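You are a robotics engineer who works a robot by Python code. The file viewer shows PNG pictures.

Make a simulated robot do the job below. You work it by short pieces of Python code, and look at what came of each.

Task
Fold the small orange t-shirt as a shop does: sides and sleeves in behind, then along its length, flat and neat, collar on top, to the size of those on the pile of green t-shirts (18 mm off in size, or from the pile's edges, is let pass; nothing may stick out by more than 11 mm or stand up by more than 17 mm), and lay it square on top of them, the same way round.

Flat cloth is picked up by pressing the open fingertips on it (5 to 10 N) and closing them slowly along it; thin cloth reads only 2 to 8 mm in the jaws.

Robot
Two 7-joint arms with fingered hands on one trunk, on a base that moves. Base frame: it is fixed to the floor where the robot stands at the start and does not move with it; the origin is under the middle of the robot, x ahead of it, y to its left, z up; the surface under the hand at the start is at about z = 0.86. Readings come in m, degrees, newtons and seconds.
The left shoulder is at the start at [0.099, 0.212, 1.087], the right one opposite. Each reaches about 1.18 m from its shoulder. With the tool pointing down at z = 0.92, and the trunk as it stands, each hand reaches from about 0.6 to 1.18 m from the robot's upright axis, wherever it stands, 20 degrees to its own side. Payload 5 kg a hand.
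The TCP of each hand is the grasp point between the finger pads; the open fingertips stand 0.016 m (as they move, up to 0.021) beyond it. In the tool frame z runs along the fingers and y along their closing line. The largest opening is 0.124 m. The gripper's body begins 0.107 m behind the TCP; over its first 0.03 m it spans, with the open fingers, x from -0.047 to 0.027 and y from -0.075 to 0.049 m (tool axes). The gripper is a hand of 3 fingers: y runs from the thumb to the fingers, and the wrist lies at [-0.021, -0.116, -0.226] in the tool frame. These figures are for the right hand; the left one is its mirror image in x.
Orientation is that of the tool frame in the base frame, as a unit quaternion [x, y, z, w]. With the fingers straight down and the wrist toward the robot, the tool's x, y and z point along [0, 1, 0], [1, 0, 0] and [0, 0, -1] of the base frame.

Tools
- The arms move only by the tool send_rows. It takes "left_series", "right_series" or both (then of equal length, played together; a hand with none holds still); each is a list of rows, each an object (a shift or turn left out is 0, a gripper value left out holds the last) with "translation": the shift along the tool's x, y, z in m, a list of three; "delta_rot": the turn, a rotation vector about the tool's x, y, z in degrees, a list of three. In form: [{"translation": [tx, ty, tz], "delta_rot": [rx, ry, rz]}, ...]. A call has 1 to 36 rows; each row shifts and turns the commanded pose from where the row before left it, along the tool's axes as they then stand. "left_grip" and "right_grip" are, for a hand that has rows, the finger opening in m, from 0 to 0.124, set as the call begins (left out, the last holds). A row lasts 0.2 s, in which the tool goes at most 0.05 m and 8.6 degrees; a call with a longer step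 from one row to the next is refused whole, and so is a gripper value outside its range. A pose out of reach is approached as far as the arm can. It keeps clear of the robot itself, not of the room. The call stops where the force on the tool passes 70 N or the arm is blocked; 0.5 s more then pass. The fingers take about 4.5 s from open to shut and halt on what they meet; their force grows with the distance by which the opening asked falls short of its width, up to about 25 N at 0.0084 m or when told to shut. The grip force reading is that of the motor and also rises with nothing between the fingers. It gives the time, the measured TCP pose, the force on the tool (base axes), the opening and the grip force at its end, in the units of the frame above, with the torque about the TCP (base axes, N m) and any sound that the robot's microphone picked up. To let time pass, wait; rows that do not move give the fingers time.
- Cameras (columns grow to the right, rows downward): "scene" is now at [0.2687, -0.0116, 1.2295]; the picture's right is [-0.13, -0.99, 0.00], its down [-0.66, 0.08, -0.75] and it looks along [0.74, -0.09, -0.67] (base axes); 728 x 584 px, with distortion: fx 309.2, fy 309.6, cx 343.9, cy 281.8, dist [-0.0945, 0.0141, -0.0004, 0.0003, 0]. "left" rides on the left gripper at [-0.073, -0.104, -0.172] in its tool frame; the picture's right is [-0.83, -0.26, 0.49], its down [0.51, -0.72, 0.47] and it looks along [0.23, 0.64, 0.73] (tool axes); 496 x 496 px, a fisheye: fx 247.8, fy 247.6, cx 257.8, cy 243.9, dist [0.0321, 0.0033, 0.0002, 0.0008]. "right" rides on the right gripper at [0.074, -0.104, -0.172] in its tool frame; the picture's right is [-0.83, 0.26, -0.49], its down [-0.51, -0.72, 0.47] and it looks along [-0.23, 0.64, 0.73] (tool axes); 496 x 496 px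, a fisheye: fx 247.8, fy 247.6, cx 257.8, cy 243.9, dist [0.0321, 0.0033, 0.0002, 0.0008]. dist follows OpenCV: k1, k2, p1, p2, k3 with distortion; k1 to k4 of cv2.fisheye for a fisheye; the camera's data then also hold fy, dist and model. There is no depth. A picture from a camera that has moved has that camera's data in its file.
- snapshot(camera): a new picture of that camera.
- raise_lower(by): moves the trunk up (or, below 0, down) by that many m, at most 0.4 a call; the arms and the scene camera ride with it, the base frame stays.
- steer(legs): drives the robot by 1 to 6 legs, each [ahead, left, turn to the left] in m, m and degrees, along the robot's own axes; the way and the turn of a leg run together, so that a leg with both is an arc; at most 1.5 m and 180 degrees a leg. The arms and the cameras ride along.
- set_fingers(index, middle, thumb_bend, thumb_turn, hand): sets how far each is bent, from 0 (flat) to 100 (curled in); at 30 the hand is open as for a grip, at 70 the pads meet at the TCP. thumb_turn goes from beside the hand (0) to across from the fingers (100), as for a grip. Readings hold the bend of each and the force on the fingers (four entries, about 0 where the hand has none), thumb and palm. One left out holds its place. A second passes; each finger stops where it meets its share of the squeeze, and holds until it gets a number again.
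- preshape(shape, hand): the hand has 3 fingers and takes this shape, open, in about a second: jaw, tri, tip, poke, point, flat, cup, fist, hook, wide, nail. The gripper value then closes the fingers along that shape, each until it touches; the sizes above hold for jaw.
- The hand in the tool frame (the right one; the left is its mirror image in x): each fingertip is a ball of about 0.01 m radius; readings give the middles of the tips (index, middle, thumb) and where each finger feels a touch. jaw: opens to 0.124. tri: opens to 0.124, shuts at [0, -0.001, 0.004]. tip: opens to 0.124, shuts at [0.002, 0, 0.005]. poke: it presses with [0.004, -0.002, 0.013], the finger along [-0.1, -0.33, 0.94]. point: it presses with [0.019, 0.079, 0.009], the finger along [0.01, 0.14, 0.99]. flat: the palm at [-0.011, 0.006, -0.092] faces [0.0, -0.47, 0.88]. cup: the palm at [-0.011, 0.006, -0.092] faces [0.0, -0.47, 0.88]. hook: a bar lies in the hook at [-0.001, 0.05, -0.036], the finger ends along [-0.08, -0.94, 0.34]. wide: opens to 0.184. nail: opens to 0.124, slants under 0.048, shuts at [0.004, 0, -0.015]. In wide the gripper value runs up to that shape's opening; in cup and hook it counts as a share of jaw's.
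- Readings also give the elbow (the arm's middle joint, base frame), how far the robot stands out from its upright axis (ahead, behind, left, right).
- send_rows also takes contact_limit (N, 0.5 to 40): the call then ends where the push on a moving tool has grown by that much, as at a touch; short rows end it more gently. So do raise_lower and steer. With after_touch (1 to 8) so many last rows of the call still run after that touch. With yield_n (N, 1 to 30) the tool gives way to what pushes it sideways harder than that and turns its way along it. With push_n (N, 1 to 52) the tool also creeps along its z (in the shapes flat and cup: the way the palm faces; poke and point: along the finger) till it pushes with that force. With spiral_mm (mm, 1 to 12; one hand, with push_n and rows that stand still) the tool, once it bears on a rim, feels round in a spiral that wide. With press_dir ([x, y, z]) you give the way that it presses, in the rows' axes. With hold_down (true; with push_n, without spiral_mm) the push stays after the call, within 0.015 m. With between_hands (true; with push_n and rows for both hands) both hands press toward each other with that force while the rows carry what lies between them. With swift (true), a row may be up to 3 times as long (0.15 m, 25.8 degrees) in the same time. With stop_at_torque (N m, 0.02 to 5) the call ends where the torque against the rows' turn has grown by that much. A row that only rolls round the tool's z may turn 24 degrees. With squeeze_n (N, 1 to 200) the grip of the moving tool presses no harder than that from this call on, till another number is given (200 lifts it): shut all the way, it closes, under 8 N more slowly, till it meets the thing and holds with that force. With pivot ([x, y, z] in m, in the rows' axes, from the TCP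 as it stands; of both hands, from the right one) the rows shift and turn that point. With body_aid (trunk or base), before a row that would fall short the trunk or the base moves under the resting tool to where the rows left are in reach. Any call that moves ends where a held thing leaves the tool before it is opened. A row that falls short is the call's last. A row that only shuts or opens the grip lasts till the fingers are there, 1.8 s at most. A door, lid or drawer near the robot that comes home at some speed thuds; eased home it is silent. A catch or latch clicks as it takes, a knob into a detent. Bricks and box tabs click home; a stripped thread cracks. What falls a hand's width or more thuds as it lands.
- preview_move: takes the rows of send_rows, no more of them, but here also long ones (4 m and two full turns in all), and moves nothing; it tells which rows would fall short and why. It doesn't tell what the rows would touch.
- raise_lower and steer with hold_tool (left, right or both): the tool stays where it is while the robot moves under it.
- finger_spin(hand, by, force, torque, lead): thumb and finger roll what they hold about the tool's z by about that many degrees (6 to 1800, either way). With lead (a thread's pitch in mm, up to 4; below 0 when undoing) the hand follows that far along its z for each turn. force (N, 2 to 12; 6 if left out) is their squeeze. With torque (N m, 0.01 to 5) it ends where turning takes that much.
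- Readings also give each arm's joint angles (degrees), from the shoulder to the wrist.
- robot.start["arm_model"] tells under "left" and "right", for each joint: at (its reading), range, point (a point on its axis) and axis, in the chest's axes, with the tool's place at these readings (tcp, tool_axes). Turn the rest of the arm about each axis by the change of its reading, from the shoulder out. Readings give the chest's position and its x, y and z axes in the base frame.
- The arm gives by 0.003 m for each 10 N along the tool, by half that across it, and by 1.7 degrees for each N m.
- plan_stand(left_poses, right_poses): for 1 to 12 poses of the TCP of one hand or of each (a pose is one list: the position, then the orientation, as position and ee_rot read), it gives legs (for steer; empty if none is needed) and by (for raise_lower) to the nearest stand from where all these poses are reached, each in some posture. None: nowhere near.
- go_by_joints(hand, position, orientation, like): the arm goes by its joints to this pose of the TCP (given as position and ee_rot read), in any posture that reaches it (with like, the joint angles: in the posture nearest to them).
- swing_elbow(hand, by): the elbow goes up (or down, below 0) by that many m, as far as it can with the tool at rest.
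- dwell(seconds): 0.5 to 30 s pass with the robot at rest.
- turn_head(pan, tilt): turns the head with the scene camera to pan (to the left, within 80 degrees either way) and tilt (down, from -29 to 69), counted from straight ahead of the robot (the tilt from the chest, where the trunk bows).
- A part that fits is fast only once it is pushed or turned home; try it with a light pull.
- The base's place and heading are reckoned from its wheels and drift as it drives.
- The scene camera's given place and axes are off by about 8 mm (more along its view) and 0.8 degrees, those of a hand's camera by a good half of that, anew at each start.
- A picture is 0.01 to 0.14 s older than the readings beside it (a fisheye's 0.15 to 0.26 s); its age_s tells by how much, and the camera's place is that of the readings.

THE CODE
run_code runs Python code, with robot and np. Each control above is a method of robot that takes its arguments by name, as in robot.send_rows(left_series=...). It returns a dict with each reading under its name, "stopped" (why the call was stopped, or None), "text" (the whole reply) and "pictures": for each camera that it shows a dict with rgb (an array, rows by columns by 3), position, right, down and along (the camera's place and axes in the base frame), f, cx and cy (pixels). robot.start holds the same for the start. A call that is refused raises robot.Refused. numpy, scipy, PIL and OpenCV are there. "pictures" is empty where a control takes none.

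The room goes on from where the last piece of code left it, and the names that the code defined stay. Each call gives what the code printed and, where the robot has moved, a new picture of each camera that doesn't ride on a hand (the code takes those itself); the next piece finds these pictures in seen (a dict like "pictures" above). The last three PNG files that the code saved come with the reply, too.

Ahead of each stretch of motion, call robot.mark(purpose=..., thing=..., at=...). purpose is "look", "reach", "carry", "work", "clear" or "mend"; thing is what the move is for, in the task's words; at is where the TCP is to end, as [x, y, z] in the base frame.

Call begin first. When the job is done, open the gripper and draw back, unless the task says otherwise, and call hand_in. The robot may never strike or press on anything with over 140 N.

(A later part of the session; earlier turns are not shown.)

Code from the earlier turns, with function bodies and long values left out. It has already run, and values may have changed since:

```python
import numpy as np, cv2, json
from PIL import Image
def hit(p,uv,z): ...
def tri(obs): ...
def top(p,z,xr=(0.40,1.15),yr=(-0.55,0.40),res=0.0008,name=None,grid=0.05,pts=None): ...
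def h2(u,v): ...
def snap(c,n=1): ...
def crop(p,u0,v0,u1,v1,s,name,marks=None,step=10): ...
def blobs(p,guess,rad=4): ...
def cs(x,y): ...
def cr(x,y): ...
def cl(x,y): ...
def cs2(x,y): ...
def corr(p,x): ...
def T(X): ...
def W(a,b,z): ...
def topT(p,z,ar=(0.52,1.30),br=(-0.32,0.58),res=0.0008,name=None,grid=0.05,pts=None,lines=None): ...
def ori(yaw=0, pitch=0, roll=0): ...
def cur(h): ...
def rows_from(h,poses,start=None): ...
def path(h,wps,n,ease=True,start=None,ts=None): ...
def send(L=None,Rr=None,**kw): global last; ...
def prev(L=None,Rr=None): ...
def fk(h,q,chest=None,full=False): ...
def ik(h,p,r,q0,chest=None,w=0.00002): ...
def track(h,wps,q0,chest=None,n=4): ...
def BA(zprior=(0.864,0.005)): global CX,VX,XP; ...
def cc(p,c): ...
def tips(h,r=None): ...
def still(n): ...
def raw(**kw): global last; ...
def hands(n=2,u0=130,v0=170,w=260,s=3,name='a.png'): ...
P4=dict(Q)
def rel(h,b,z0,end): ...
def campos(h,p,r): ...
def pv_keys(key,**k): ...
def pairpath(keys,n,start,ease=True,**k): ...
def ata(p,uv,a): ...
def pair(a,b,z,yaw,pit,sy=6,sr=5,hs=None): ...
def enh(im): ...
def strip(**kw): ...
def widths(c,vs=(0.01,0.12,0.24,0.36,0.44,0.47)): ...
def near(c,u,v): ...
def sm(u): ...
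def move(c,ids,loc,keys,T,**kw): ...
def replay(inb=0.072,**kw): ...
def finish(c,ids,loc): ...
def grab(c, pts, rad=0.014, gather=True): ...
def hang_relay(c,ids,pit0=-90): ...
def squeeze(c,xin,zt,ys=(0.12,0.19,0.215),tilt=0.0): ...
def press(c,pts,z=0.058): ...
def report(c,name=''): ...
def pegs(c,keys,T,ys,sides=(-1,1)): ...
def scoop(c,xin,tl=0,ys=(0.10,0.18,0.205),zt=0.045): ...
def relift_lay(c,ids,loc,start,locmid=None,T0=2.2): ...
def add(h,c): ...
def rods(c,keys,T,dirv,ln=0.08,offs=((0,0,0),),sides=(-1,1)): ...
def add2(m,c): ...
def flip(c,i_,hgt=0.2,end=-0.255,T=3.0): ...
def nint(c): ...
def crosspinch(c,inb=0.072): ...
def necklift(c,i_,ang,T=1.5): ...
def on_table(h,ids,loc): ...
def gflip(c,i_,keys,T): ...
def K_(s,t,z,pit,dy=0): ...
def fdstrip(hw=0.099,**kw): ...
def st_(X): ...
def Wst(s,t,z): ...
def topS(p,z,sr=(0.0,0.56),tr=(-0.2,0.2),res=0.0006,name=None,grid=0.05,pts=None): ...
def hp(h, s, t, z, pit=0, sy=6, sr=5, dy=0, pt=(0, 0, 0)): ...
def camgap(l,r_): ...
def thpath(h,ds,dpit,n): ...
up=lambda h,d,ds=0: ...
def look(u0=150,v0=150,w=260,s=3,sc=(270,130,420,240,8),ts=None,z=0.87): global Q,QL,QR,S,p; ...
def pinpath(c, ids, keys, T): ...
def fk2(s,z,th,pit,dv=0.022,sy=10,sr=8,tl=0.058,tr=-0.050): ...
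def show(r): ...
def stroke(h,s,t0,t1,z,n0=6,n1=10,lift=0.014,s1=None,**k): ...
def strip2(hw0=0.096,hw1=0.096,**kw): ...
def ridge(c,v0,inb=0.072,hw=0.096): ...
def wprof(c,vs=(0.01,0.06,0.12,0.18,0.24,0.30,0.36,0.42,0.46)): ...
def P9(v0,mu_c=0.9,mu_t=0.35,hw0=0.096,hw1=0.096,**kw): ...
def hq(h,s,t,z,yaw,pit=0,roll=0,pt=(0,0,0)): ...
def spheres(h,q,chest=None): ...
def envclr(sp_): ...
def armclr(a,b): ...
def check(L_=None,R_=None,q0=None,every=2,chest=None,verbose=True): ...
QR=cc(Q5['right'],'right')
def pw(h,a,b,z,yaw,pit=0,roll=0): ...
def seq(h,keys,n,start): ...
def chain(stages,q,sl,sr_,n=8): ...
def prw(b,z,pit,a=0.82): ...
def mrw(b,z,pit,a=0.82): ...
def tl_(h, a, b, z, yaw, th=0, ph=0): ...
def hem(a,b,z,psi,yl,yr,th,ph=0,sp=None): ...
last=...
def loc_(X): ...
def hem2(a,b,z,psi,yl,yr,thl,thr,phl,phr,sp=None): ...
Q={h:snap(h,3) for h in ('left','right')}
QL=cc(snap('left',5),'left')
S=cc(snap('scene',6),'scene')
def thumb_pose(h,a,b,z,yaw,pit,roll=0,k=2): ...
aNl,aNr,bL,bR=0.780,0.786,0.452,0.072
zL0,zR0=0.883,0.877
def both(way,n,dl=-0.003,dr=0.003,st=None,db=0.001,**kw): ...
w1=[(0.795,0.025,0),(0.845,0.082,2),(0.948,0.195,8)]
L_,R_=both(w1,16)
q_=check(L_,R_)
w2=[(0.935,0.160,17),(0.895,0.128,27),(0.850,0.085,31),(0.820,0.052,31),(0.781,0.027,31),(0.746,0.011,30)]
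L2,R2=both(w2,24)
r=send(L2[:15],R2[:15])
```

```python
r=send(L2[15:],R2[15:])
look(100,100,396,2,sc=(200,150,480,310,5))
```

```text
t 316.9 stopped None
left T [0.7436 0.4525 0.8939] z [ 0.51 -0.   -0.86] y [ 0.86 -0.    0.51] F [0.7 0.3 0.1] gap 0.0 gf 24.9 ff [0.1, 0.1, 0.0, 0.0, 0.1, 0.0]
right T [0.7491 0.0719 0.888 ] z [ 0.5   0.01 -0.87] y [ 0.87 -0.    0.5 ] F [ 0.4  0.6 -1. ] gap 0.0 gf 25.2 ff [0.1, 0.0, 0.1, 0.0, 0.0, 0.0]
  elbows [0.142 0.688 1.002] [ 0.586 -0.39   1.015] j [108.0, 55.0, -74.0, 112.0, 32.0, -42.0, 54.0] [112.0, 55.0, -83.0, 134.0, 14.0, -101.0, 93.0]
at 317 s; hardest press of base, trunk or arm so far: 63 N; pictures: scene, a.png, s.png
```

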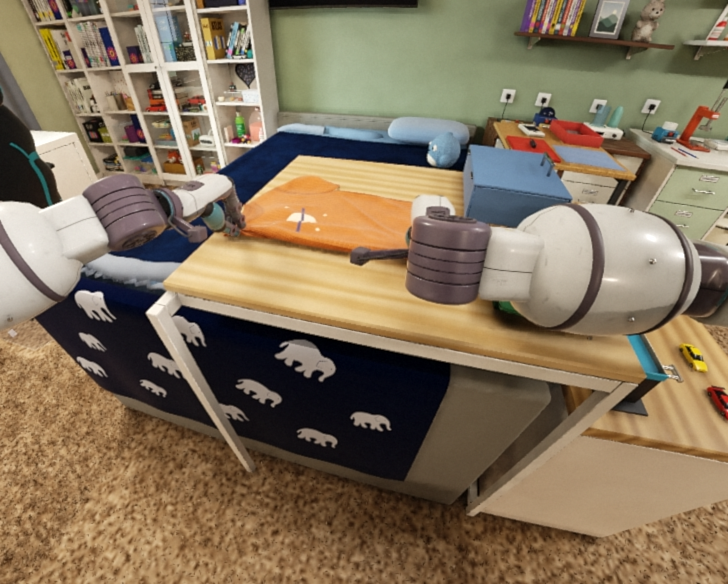

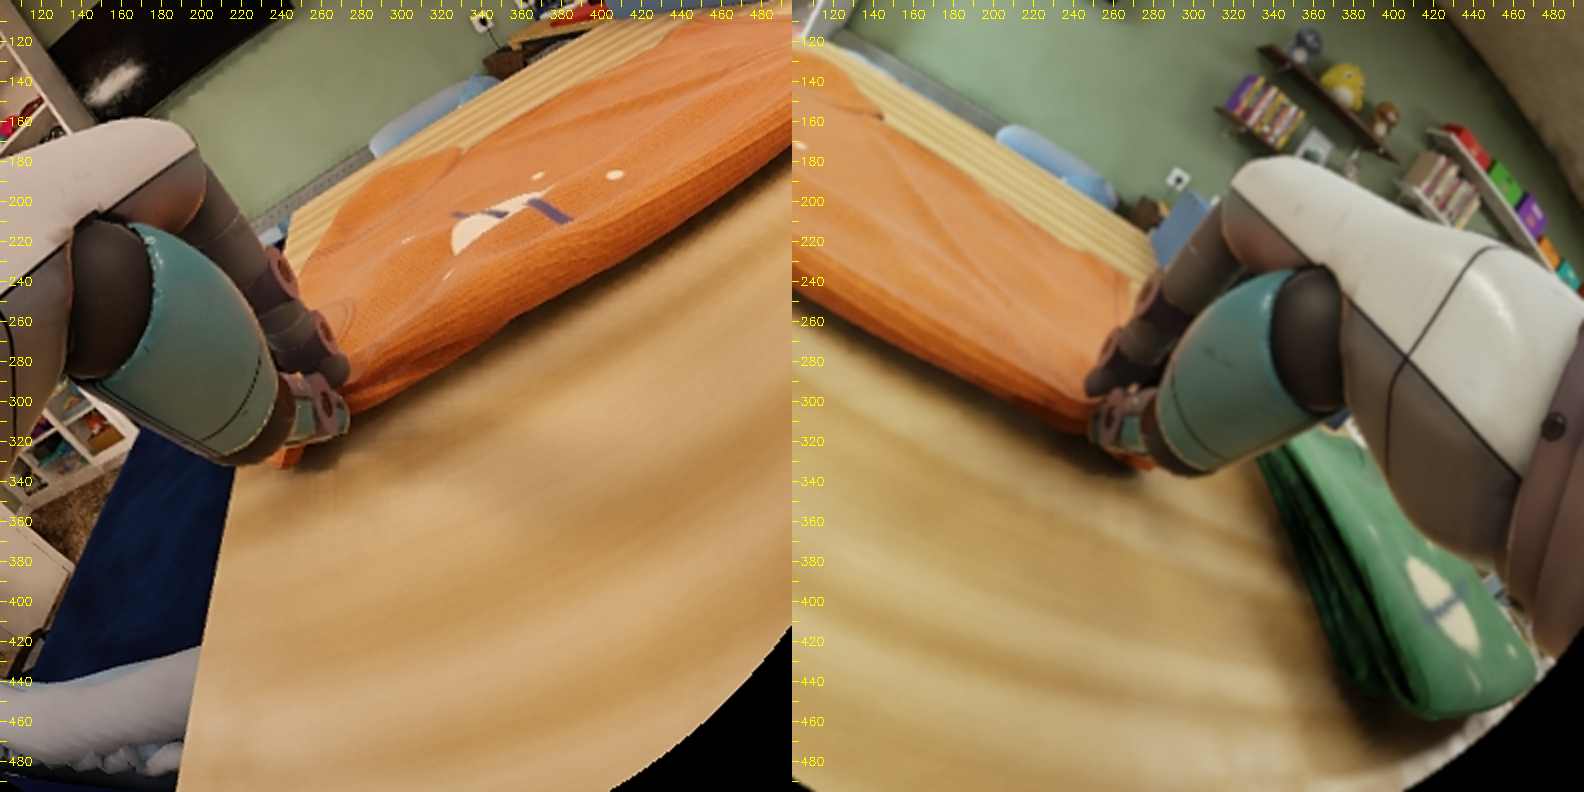

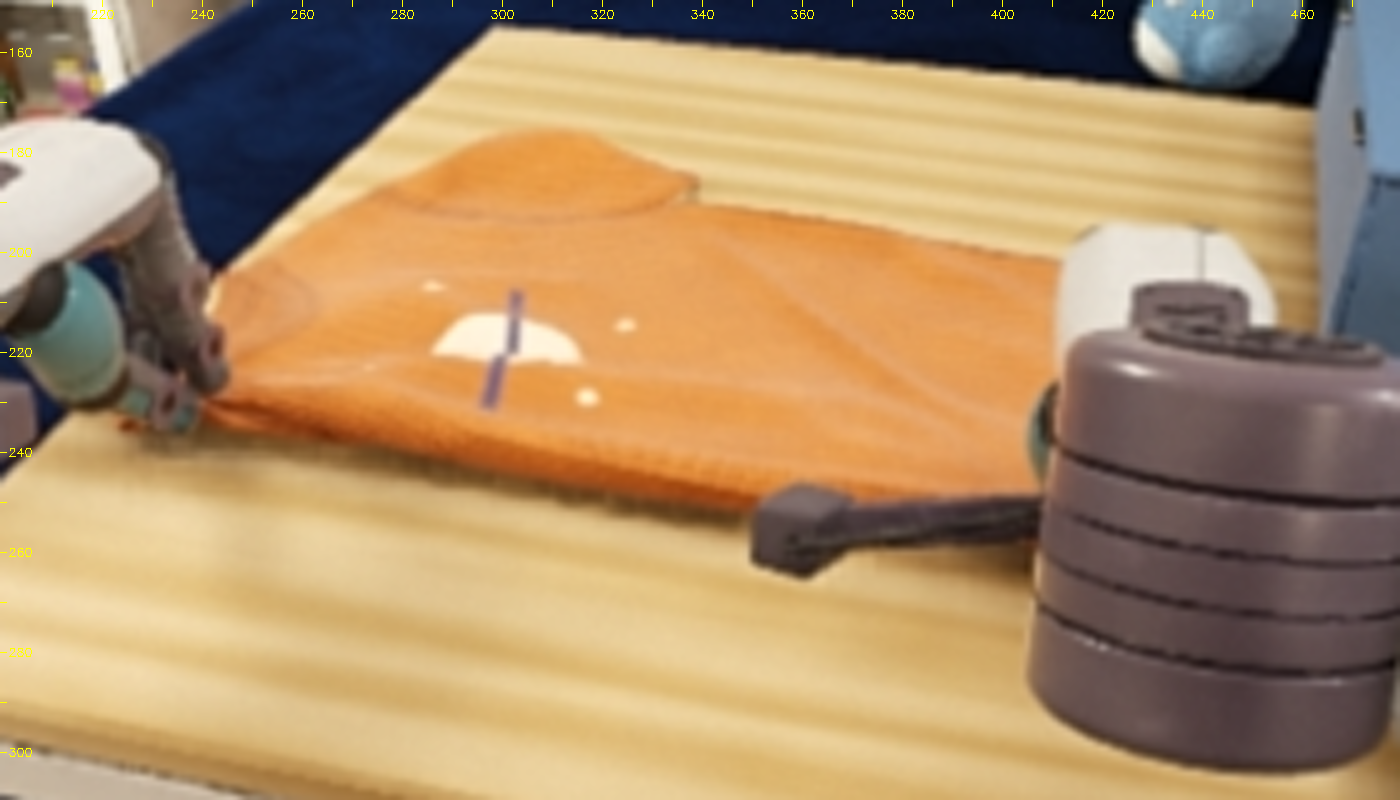

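```python
wr=[(0.742,0.014,20),(0.734,0.03,12),(0.752,0.065,5),(0.86,0.075,0)]
L_,R_=both(wr,16,ts=[0.27,0.48,0.68,1.0],ease=False); L_=[cur('left')]*2+L_; R_=[cur('right')]*2+R_; check(L_,R_)
robot.mark(purpose='clear',thing='orange t-shirt: near fold',at=[float(x) for x in L_[-1][0]])
r=send(L_,R_,left_grip=0.044,right_grip=0.044)
look(100,100,396,2,sc=(200,150,480,310,5))
pts=np.vstack([T(tips(h)) for h in Q])
Image.fromarray(np.hstack([enh(topT(q,0.870,(0.68,1.12),(-0.0,0.53),0.0006,pts=pts)) for q in (QL,QR)])).save('b.png')
```

```text
check {'arm': (0.19, 'cam-cam', 8), 'left': (0.045, 'thumb-table', 0), 'right': (0.04, 'thumb-table', 0)} ikerr 0.0 q [126.0, 31.0, -78.0, 75.0, 73.0, -67.0, 22.0] [121.0, 51.0, -72.0, 105.0, 55.0, -93.0, 70.0]
t 322.6 stopped None
left T [0.8565 0.453  0.958 ] z [-0. -0. -1.] y [ 1. -0. -0.] F [ 0.9  0.6 -0.3] gap 0.0438 gf 0.1 ff [0.0, 0.1, 0.0, 0.0, 0.0, 0.0]
right T [0.8634 0.0707 0.9518] z [ 0.  0. -1.] y [ 1. -0.  0.] F [ 0.4  0.3 -1. ] gap 0.0442 gf 0.1 ff [0.1, 0.0, 0.0, 0.1, 0.0, 0.1]
  elbows [0.324 0.598 1.1  ] [ 0.608 -0.357  1.064] j [127.0, 31.0, -79.0, 75.0, 74.0, -66.0, 22.0] [120.0, 51.0, -71.0, 105.0, 54.0, -93.0, 70.0]
at 323 s; hardest press of base, trunk or arm so far: 63 N; pictures: scene, a.png, s.png, b.png
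```

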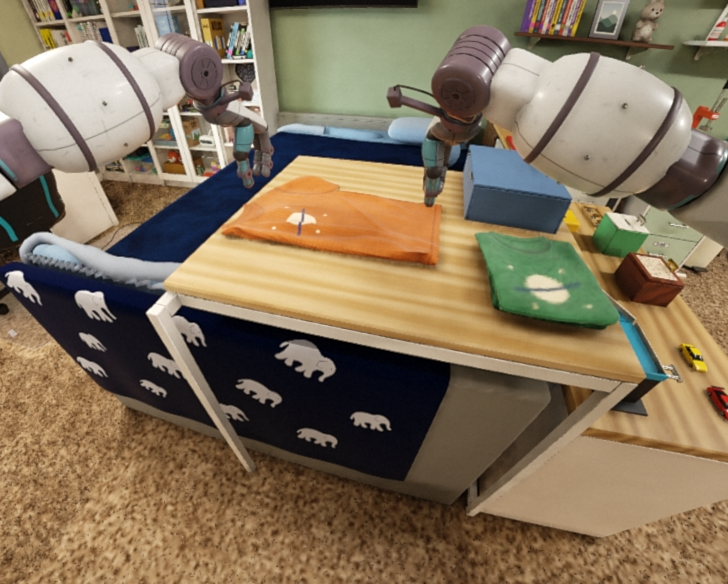

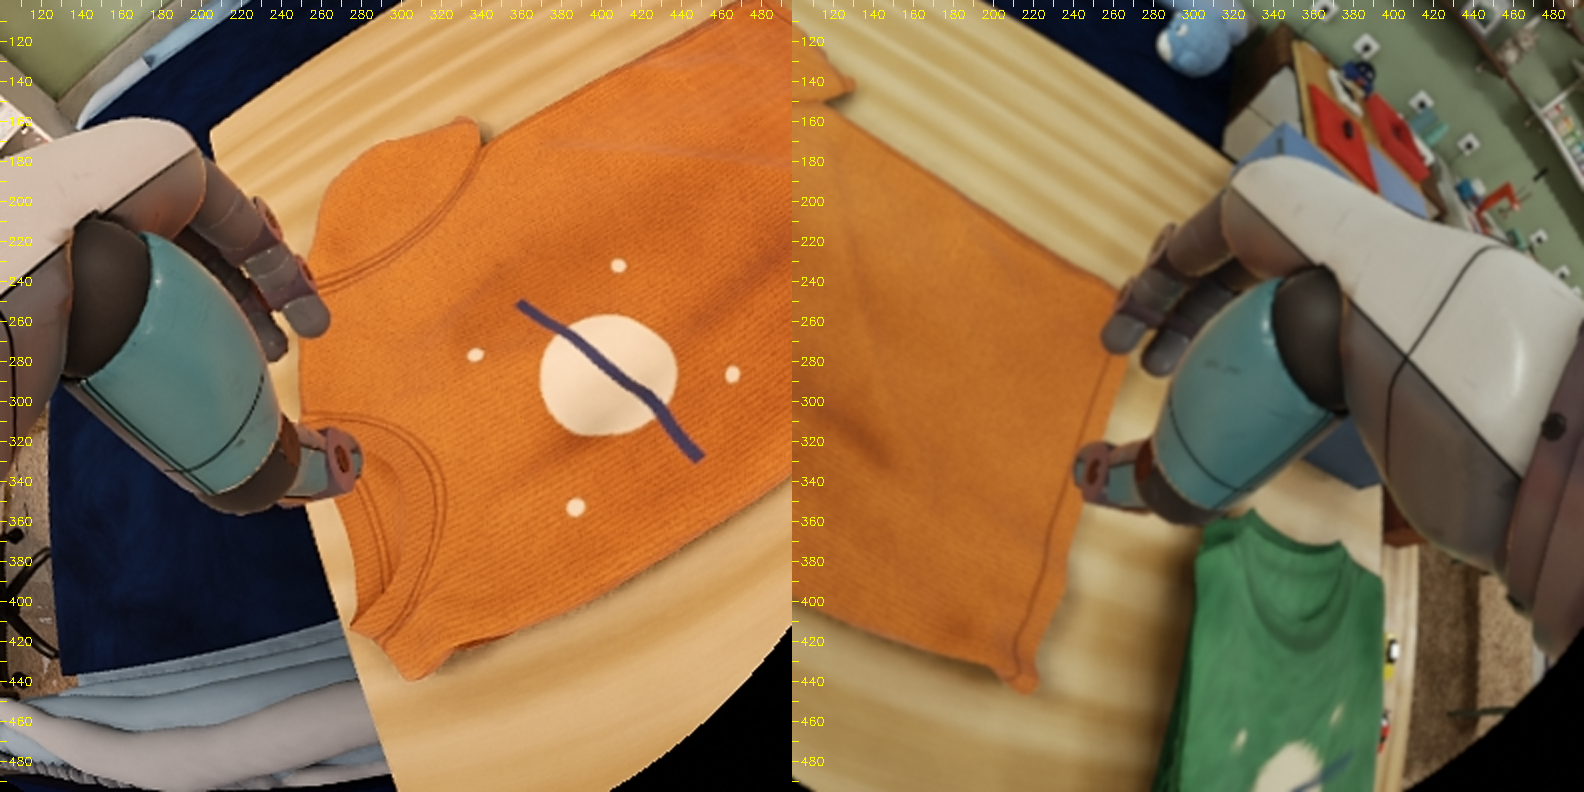

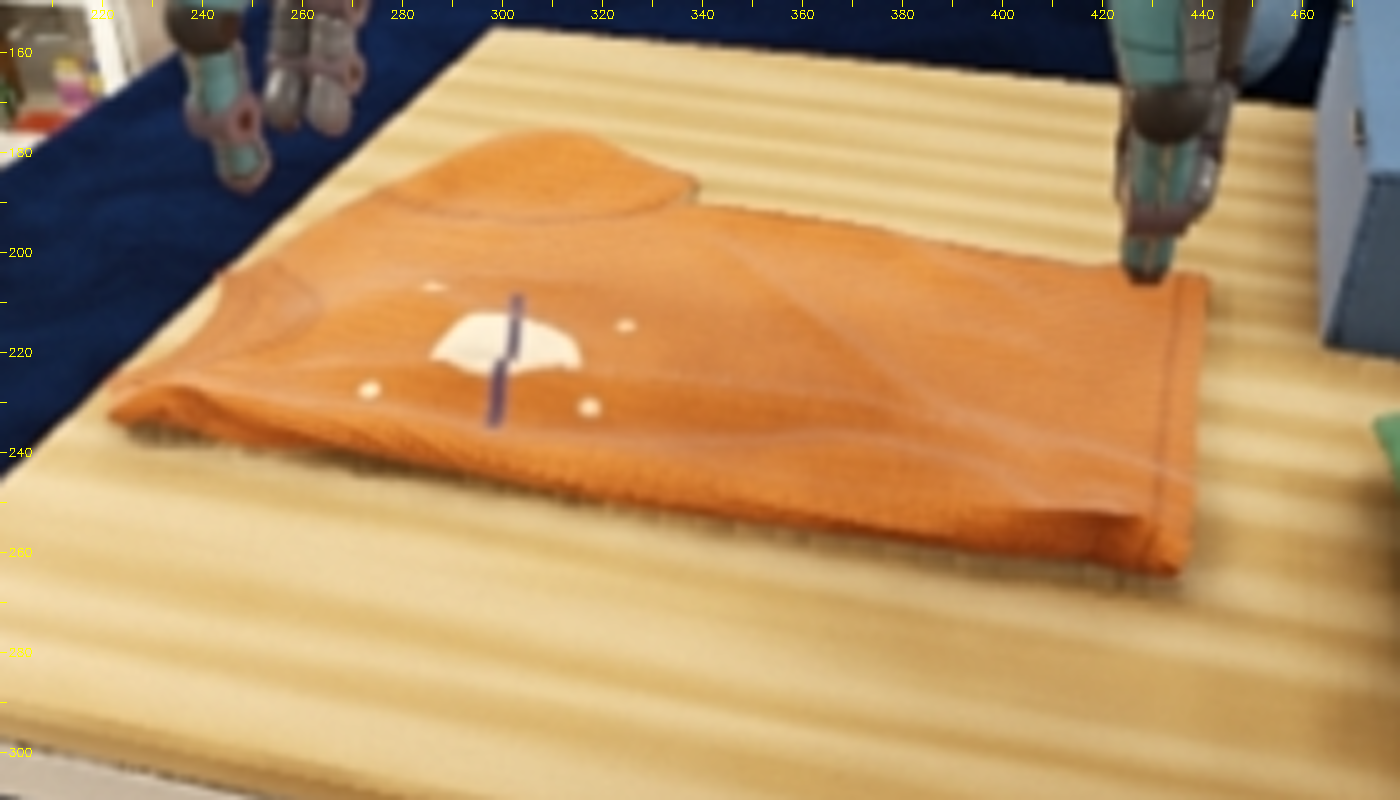

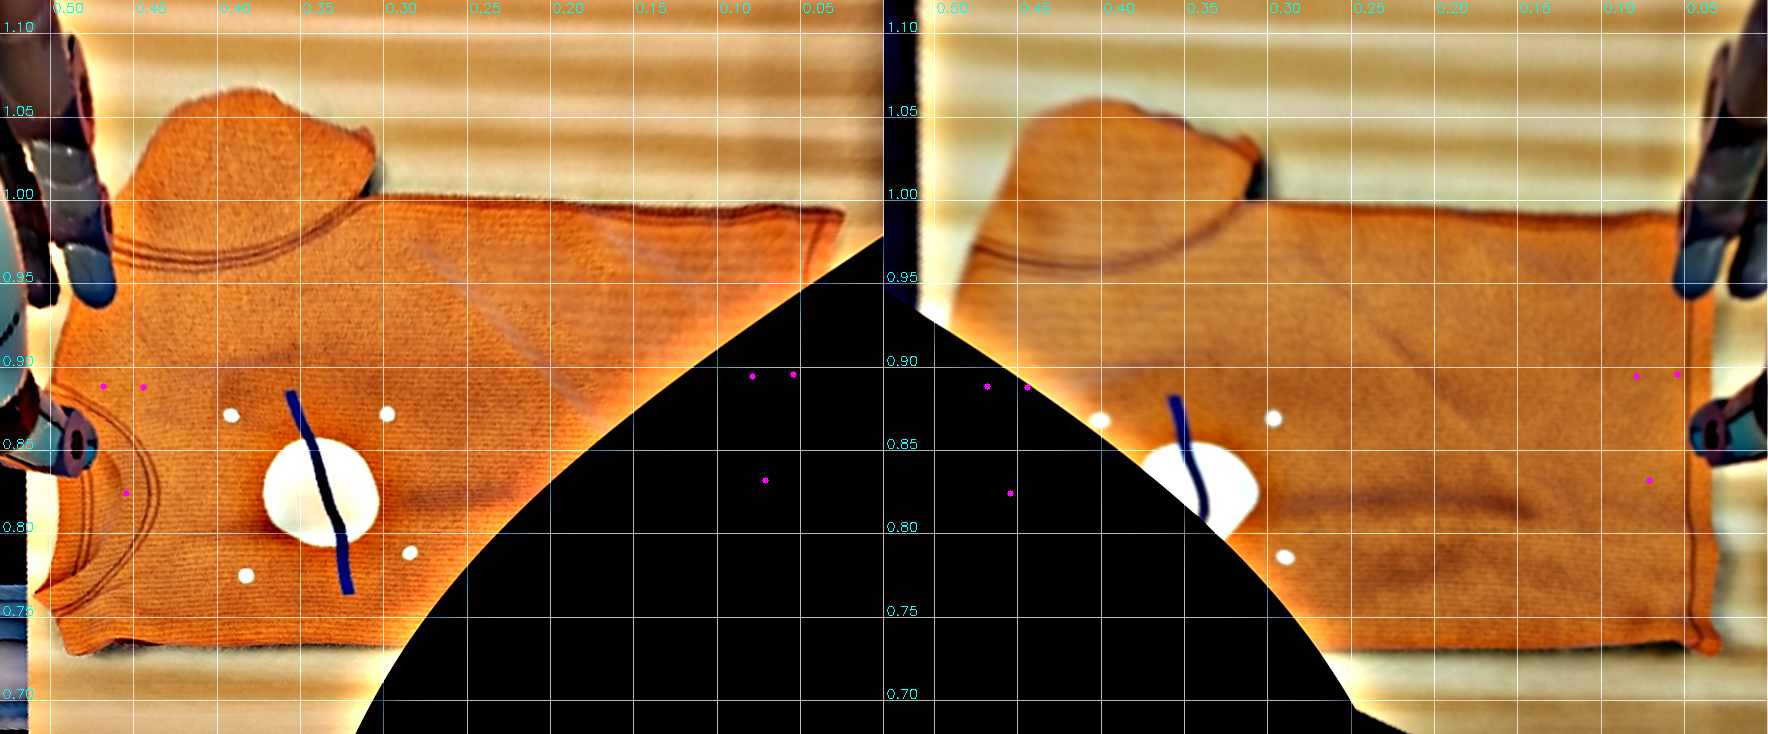

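```python
aFl,aFr=0.915,0.908; bL=0.453; bR=0.070
robot.mark(purpose='reach',thing='orange t-shirt: far side fold line',at=W(aFl,bL,0.881).tolist())
L_=path('left',[(W(aFl-0.003,bL,zL0+0.03),ori()),(W(aFl,bL,zL0+0.003),ori())],8); R_=path('right',[(W(aFr-0.003,bR,zR0+0.03),ori()),(W(aFr,bR,zR0+0.003),ori())],8); check(L_,R_)
r=send(L_,R_,left_grip=0.042,right_grip=0.042)
r=raw(left_series=still(6),right_series=still(6),push_n=7)
print(np.vstack([T(tips(h)) for h in ('left','right')]).round(4))
look(130,180,300,3,sc=(220,170,460,290,6))
```

```text
check {'arm': (0.191, 'cam-cam', 7), 'left': (0.07, 'thumb-table', 7), 'right': (0.06, 'hand-box', 7)} ikerr 0.0 q [123.0, 24.0, -81.0, 62.0, 73.0, -60.0, 18.0] [116.0, 49.0, -74.0, 99.0, 50.0, -86.0, 68.0]
t 325.2 stopped None
left T [0.9152 0.4536 0.8857] z [ 0.  0. -1.] y [1. 0. 0.] F [0.1 0.1 0.5] gap 0.0419 gf 0.1 ff [0.1, 0.0, 0.1, 0.0, 0.0, 0.0]
right T [0.9074 0.0694 0.8807] z [ 0.   -0.01 -1.  ] y [ 1. -0.  0.] F [ 0.3  0.7 -0.5] gap 0.0422 gf 0.0 ff [0.0, 0.0, 0.1, 0.1, 0.0, 0.1]
  elbows [0.366 0.556 1.068] [ 0.61  -0.348  1.035] j [123.0, 24.0, -80.0, 63.0, 73.0, -61.0, 18.0] [116.0, 49.0, -73.0, 99.0, 50.0, -86.0, 68.0]
t 326.9 stopped None
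left T [0.9149 0.4534 0.8806] z [ 0.  0. -1.] y [1. 0. 0.] F [0.9 0.8 6.5] gap 0.0426 gf 0.0 ff [0.0, 0.0, 0.1, 0.0, 0.1, 0.0]
right T [0.9072 0.0702 0.8746] z [ 0. -0. -1.] y [ 1. -0.  0.] F [1.  0.3 6.6] gap 0.0419 gf 0.1 ff [0.0, 0.1, 0.0, 0.0, 0.0, 0.1]
  elbows [0.366 0.557 1.064] [ 0.61  -0.347  1.031] j [123.0, 24.0, -80.0, 63.0, 72.0, -60.0, 18.0] [115.0, 49.0, -73.0, 99.0, 50.0, -86.0, 68.0]
[[0.945  0.4447 0.8757]
 [0.9463 0.4689 0.8753]
 [0.883  0.4527 0.8759]
 [0.9388 0.0793 0.8701]
 [0.9385 0.0539 0.8695]
 [0.8768 0.0709 0.87  ]]
at 327 s; hardest press of base, trunk or arm so far: 63 N; pictures: scene, a.png, s.png
```

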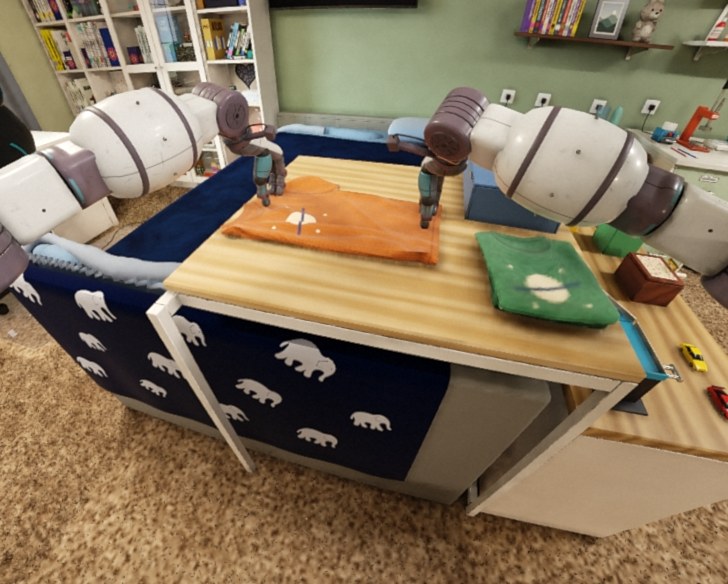

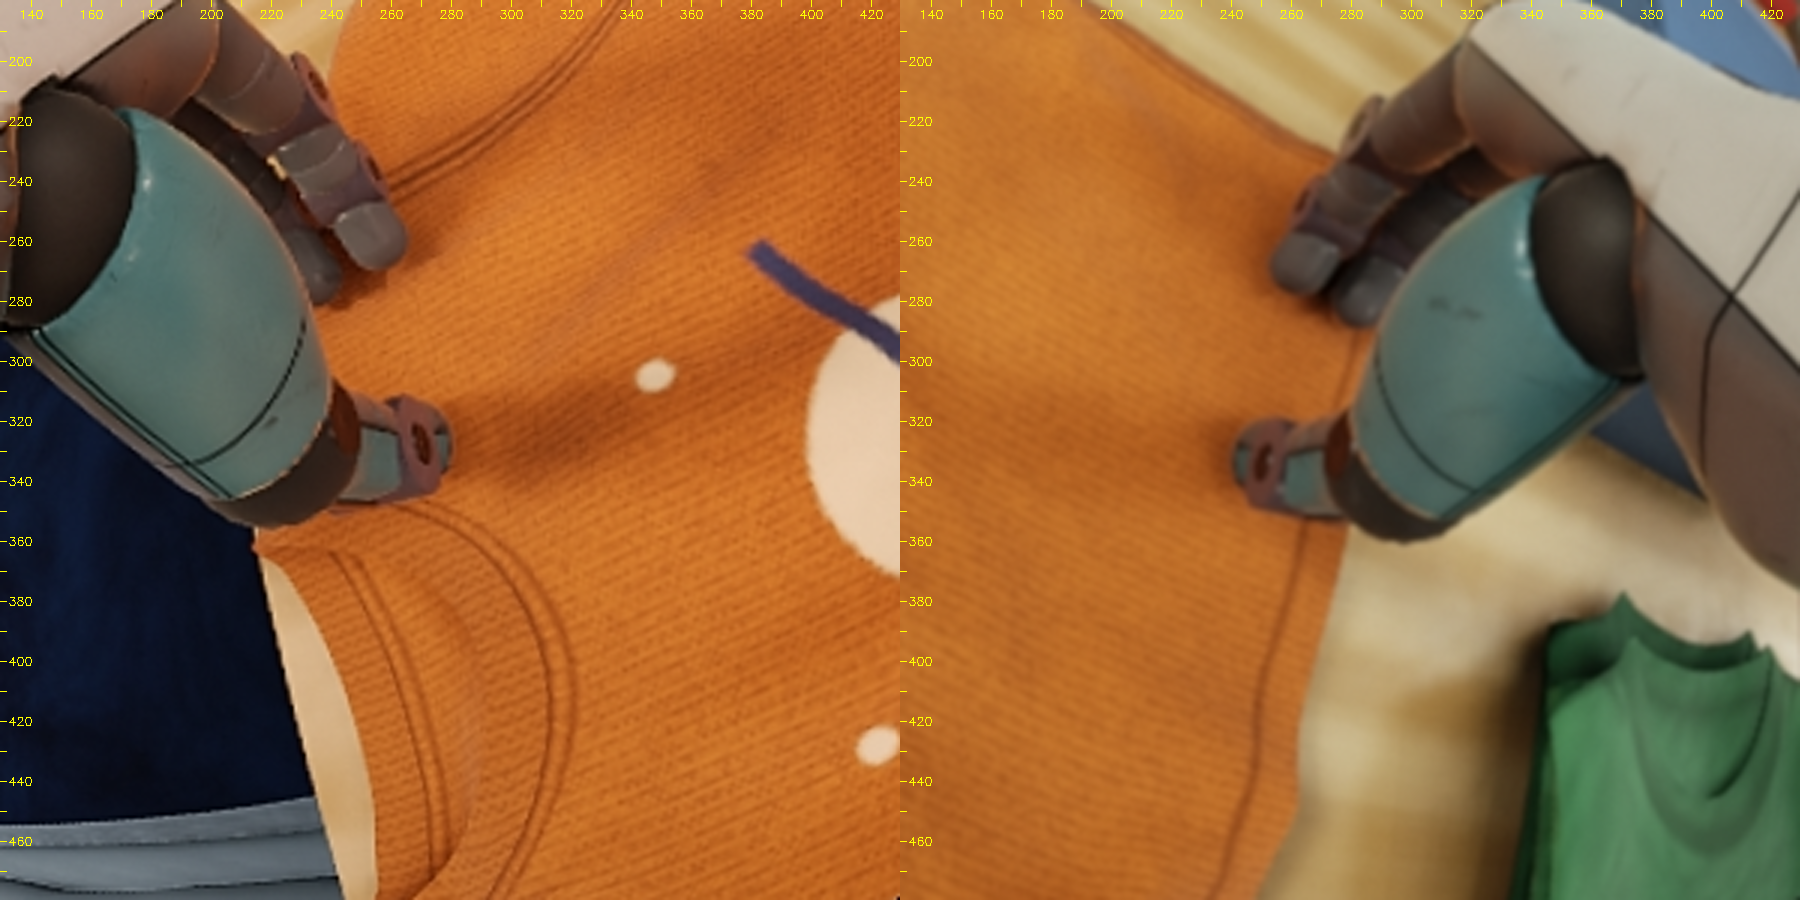

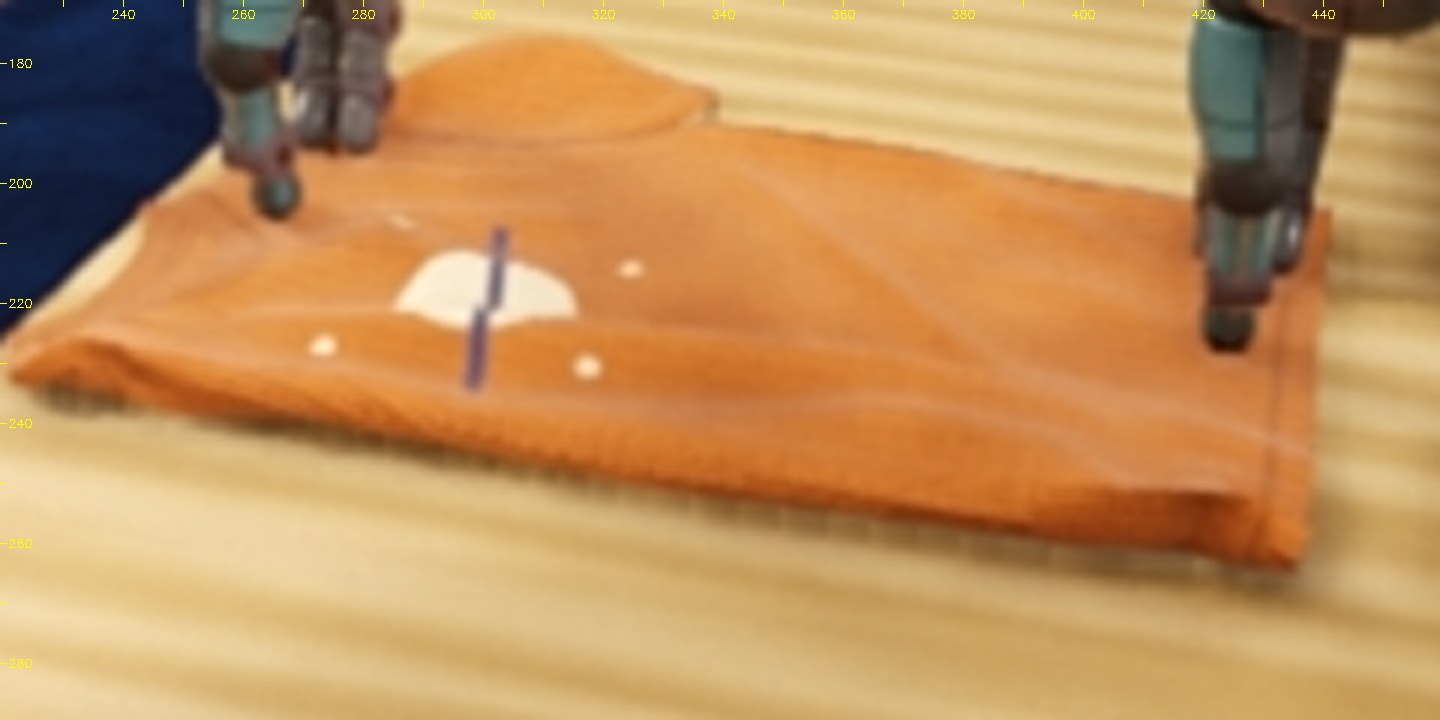

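```python
robot.mark(purpose='work',thing='orange t-shirt: pinch the far fold line',at=W(aFl,bL,0.881).tolist())
r=raw(left_series=still(12),right_series=still(12),push_n=7,left_grip=0.0,right_grip=0.0)
print(last['left_fingertips'],last['right_fingertips'])
w1=[(0.898,0.022,0),(0.836,0.088,-8),(0.738,0.160,-20)]
w2=[(0.745,0.140,-24),(0.773,0.116,-29),(0.807,0.082,-31),(0.841,0.048,-30),(0.874,0.025,-25),(0.9015,0.010,-18)]
L_,R_=both(w1,18,0.003,-0.003); q_=check(L_,R_)
L2,R2=both(w2,24,0.003,-0.004,st=(L_[-1],R_[-1])); q2=check(L2,R2,q0=q_)
r=prev(L_+L2[1::2],R_+R2[1::2])
if 'fall short' not in r['text']:
    robot.mark(purpose='work',thing='orange t-shirt: fold the far side and sleeve under',at=[float(x) for x in L_[-1][0]])
    r=send(L_,R_)
    look(0,0,496,2,sc=(200,80,480,290,5))
```

```text
t 331.5 stopped None
left T [0.9146 0.4527 0.8808] z [ 0.01  0.   -1.  ] y [1.   0.   0.01] F [ 0.5 -1.2  7.8] gap 0.0 gf 24.8 ff [0.0, 0.1, 0.1, 0.0, 0.0, 0.1]
right T [0.9063 0.0706 0.8743] z [ 0. -0. -1.] y [ 1. -0.  0.] F [-0.4  2.4  6.7] gap 0.0 gf 25.2 ff [0.0, 0.0, 0.0, 0.0, 0.0, 0.0]
  elbows [0.366 0.556 1.063] [ 0.61  -0.348  1.03 ] j [123.0, 24.0, -80.0, 63.0, 72.0, -60.0, 18.0] [115.0, 49.0, -73.0, 99.0, 49.0, -86.0, 68.0]
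[[-0.0078, 0.0053, 0.0055], [0.016, 0.0027, 0.0044], [0.0015, -0.0117, 0.004]] [[0.0098, 0.0016, 0.005], [-0.0164, 0.0052, 0.0042], [-0.0023, -0.0109, 0.0036]]
check {'arm': (0.191, 'cam-cam', 0), 'left': (0.073, 'thumb-table', 0), 'right': (0.061, 'hand-box', 0)} ikerr 0.0 q [135.0, 33.0, -78.0, 76.0, 87.0, -92.0, 21.0] [141.0, 51.0, -84.0, 107.0, 87.0, -100.0, 76.0]
check {'arm': (0.193, 'cam-cam', 0), 'left': (0.087, 'thumb-table', 23), 'right': (0.056, 'hand-box', 23)} ikerr 0.0 q [127.0, 13.0, -82.0, 40.0, 83.0, -77.0, 5.0] [130.0, 47.0, -90.0, 87.0, 76.0, -84.0, 63.0]
every row is in reach
left fingertips at the last pose, as now bent (base frame): [[1.01, 0.071, 0.88], [1.018, 0.094, 0.883], [0.999, 0.085, 0.887]]
right fingertips at the last pose, as now bent (base frame): [[0.861, -0.268, 0.876], [0.855, -0.293, 0.876], [0.846, -0.275, 0.882]]
t 335.6 stopped None
left T [0.7425 0.4543 1.0382] z [-0.35 -0.01 -0.94] y [ 0.94  0.   -0.35] F [ 0.6  0.4 -0.4] gap 0.0 gf 25.4 ff [0.0, 0.0, 0.1, 0.1, 0.1, 0.1]
right T [0.737  0.0682 1.0324] z [-0.35 -0.   -0.94] y [ 0.94 -0.   -0.35] F [ 1.   1.  -0.8] gap 0.0 gf 25.2 ff [0.0, 0.0, 0.1, 0.0, 0.0, 0.0]
  elbows [0.308 0.604 1.157] [ 0.604 -0.359  1.143] j [135.0, 33.0, -79.0, 76.0, 87.0, -92.0, 22.0] [134.0, 51.0, -76.0, 107.0, 84.0, -104.0, 76.0]
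at 337 s; hardest press of base, trunk or arm so far: 63 N; pictures: scene, a.png, s.png
```

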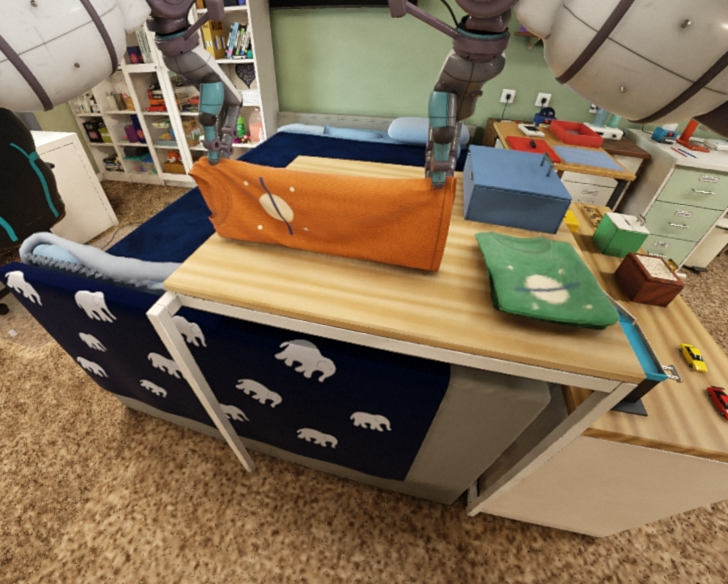

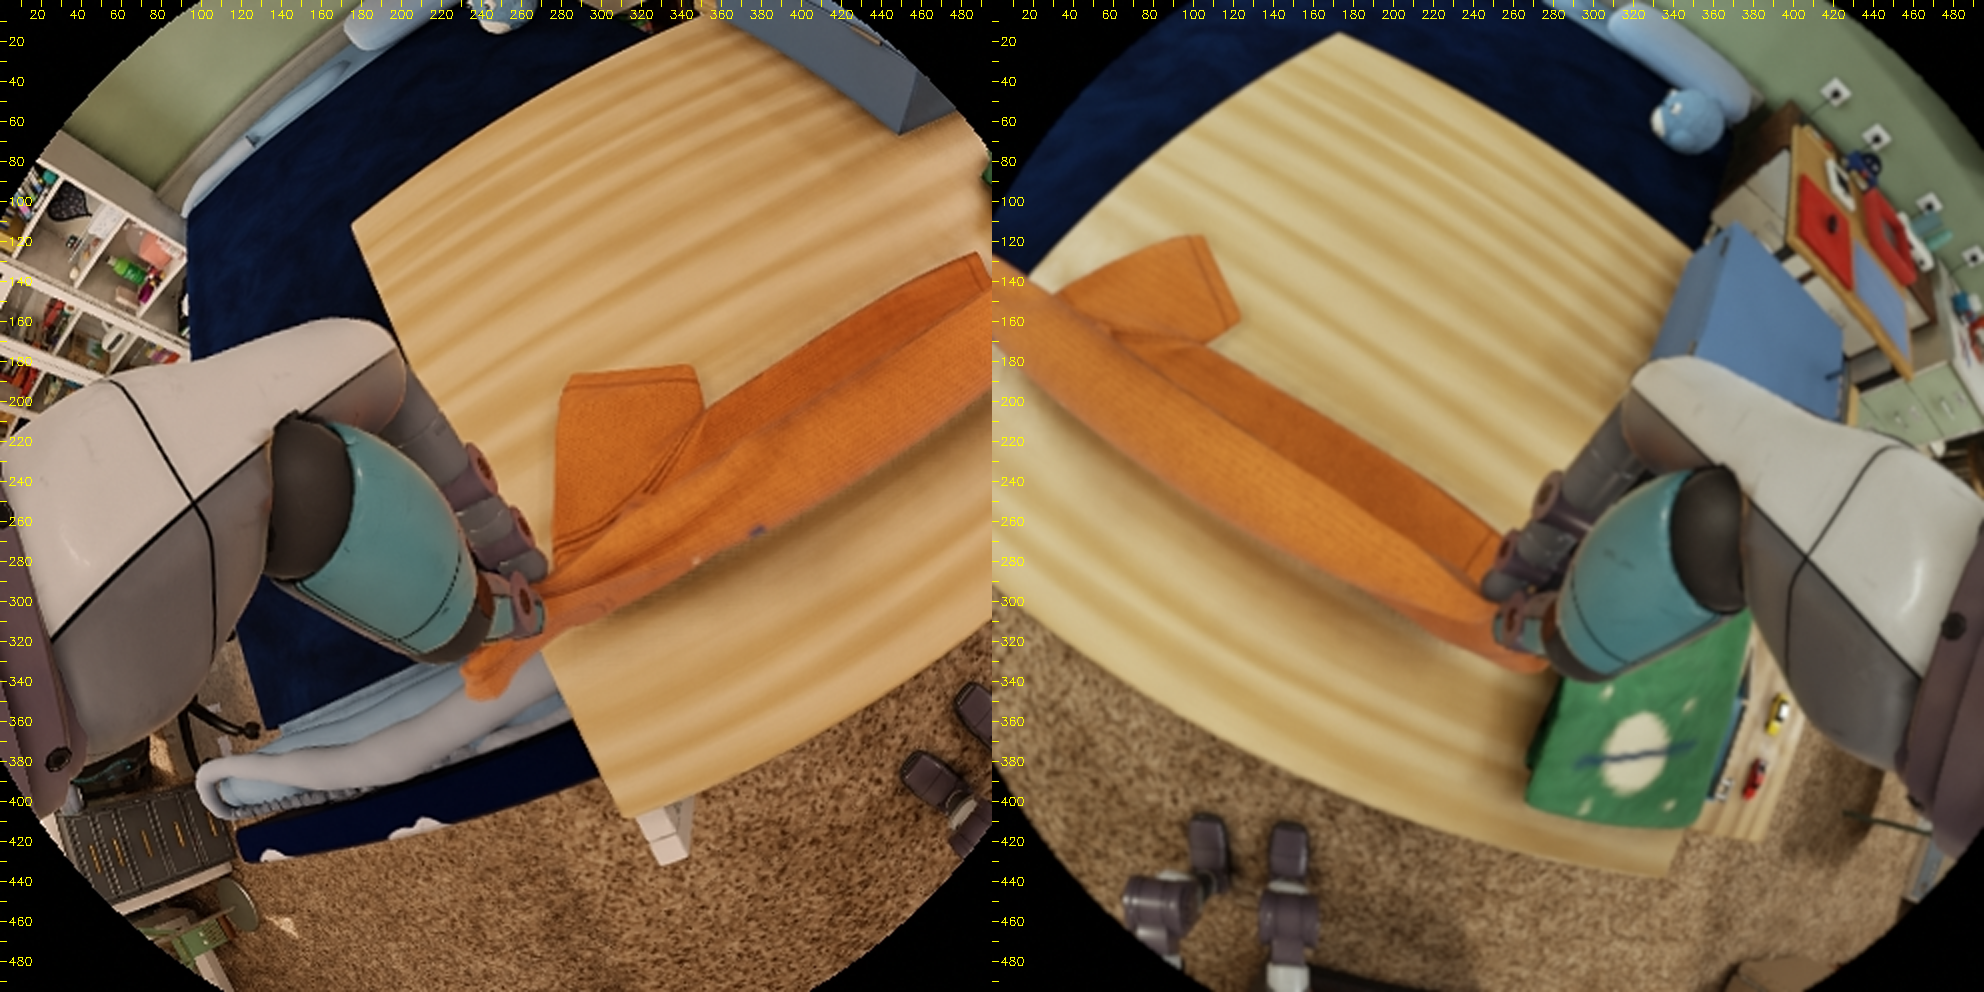

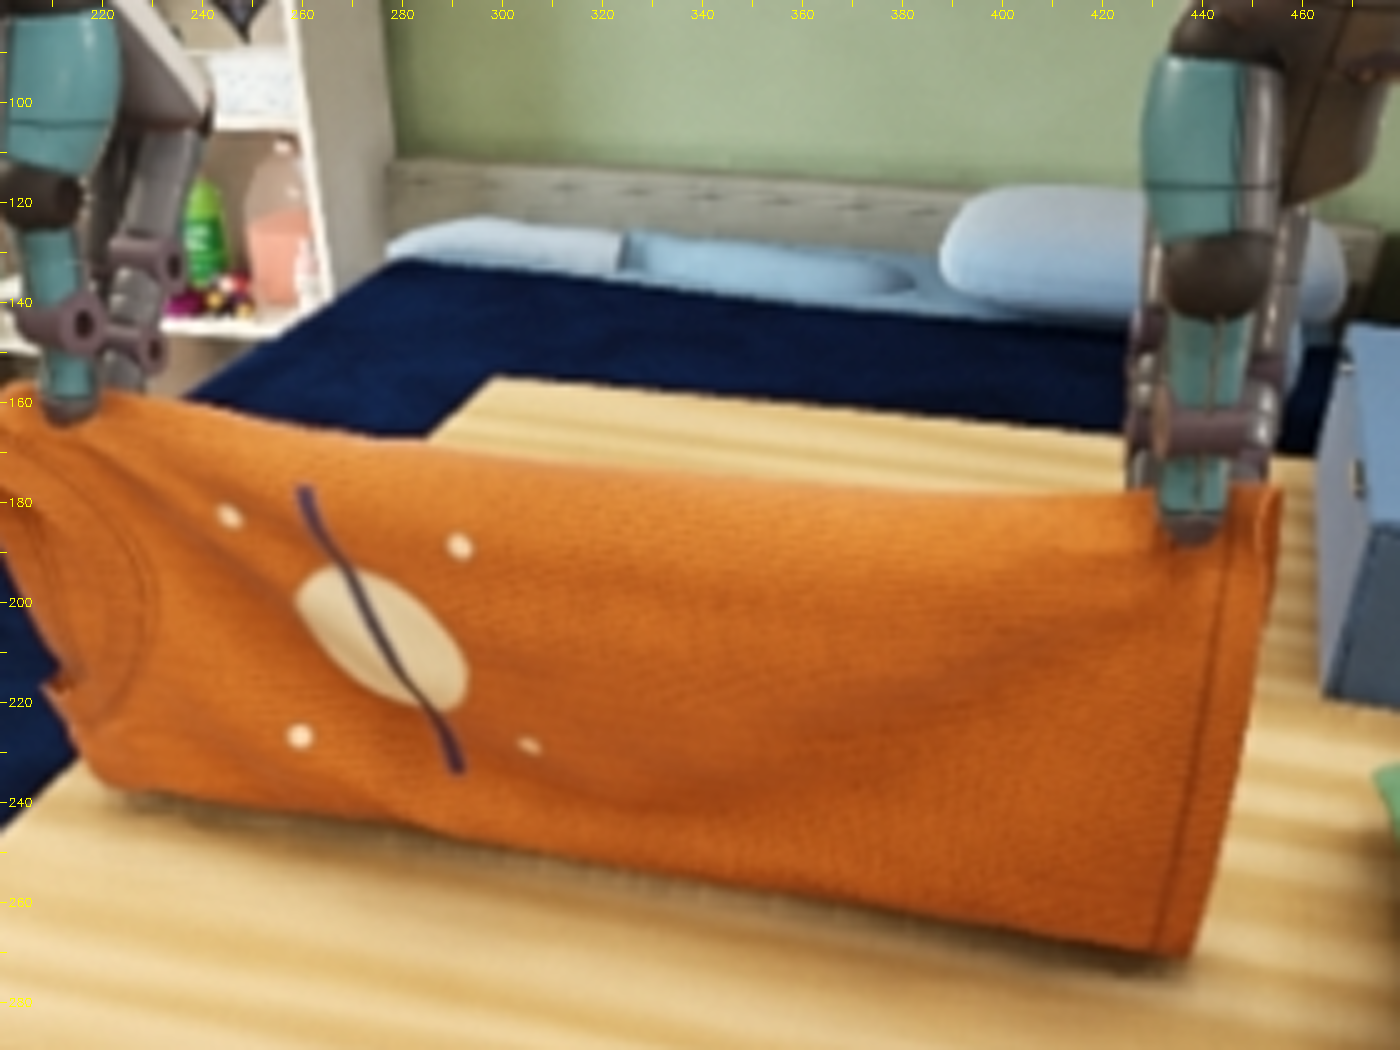

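```python
print([T(x).round(3) for x in hit(QL,[(284,187),(346,182),(352,205),(488,126),(430,160)],0.868)])
print([T(x).round(3) for x in hit(QR,[(105,117),(124,159),(108,171),(254,257),(180,210)],0.868)])
print([T(x).round(3) for x in hit(S,[(222,237),(300,249),(380,262),(437,271)],0.87)])
Image.fromarray(np.hstack([crop(QL,250,150,420,320,5,None),crop(QR,0,90,170,260,5,None)])).save('a.png')
Image.fromarray(np.hstack([crop(P4['left'],200,100,496,396,3,None),crop(P4['right'],0,80,296,376,3,None)])).save('b.png')
```

```text
[array([0.898, 0.395, 0.868]), array([0.849, 0.309, 0.868]), array([0.813, 0.322, 0.868]), array([0.803, 0.027, 0.868]), array([0.808, 0.172, 0.868])]
[array([0.896, 0.392, 0.868]), array([0.848, 0.308, 0.868]), array([0.816, 0.316, 0.868]), array([0.82 , 0.044, 0.868]), array([0.824, 0.183, 0.868])]
[array([0.722, 0.482, 0.87 ]), array([0.722, 0.302, 0.87 ]), array([0.721, 0.14 , 0.87 ]), array([0.721, 0.033, 0.87 ])]
at 337 s; hardest press of base, trunk or arm so far: 63 N; pictures: a.png, b.png
```

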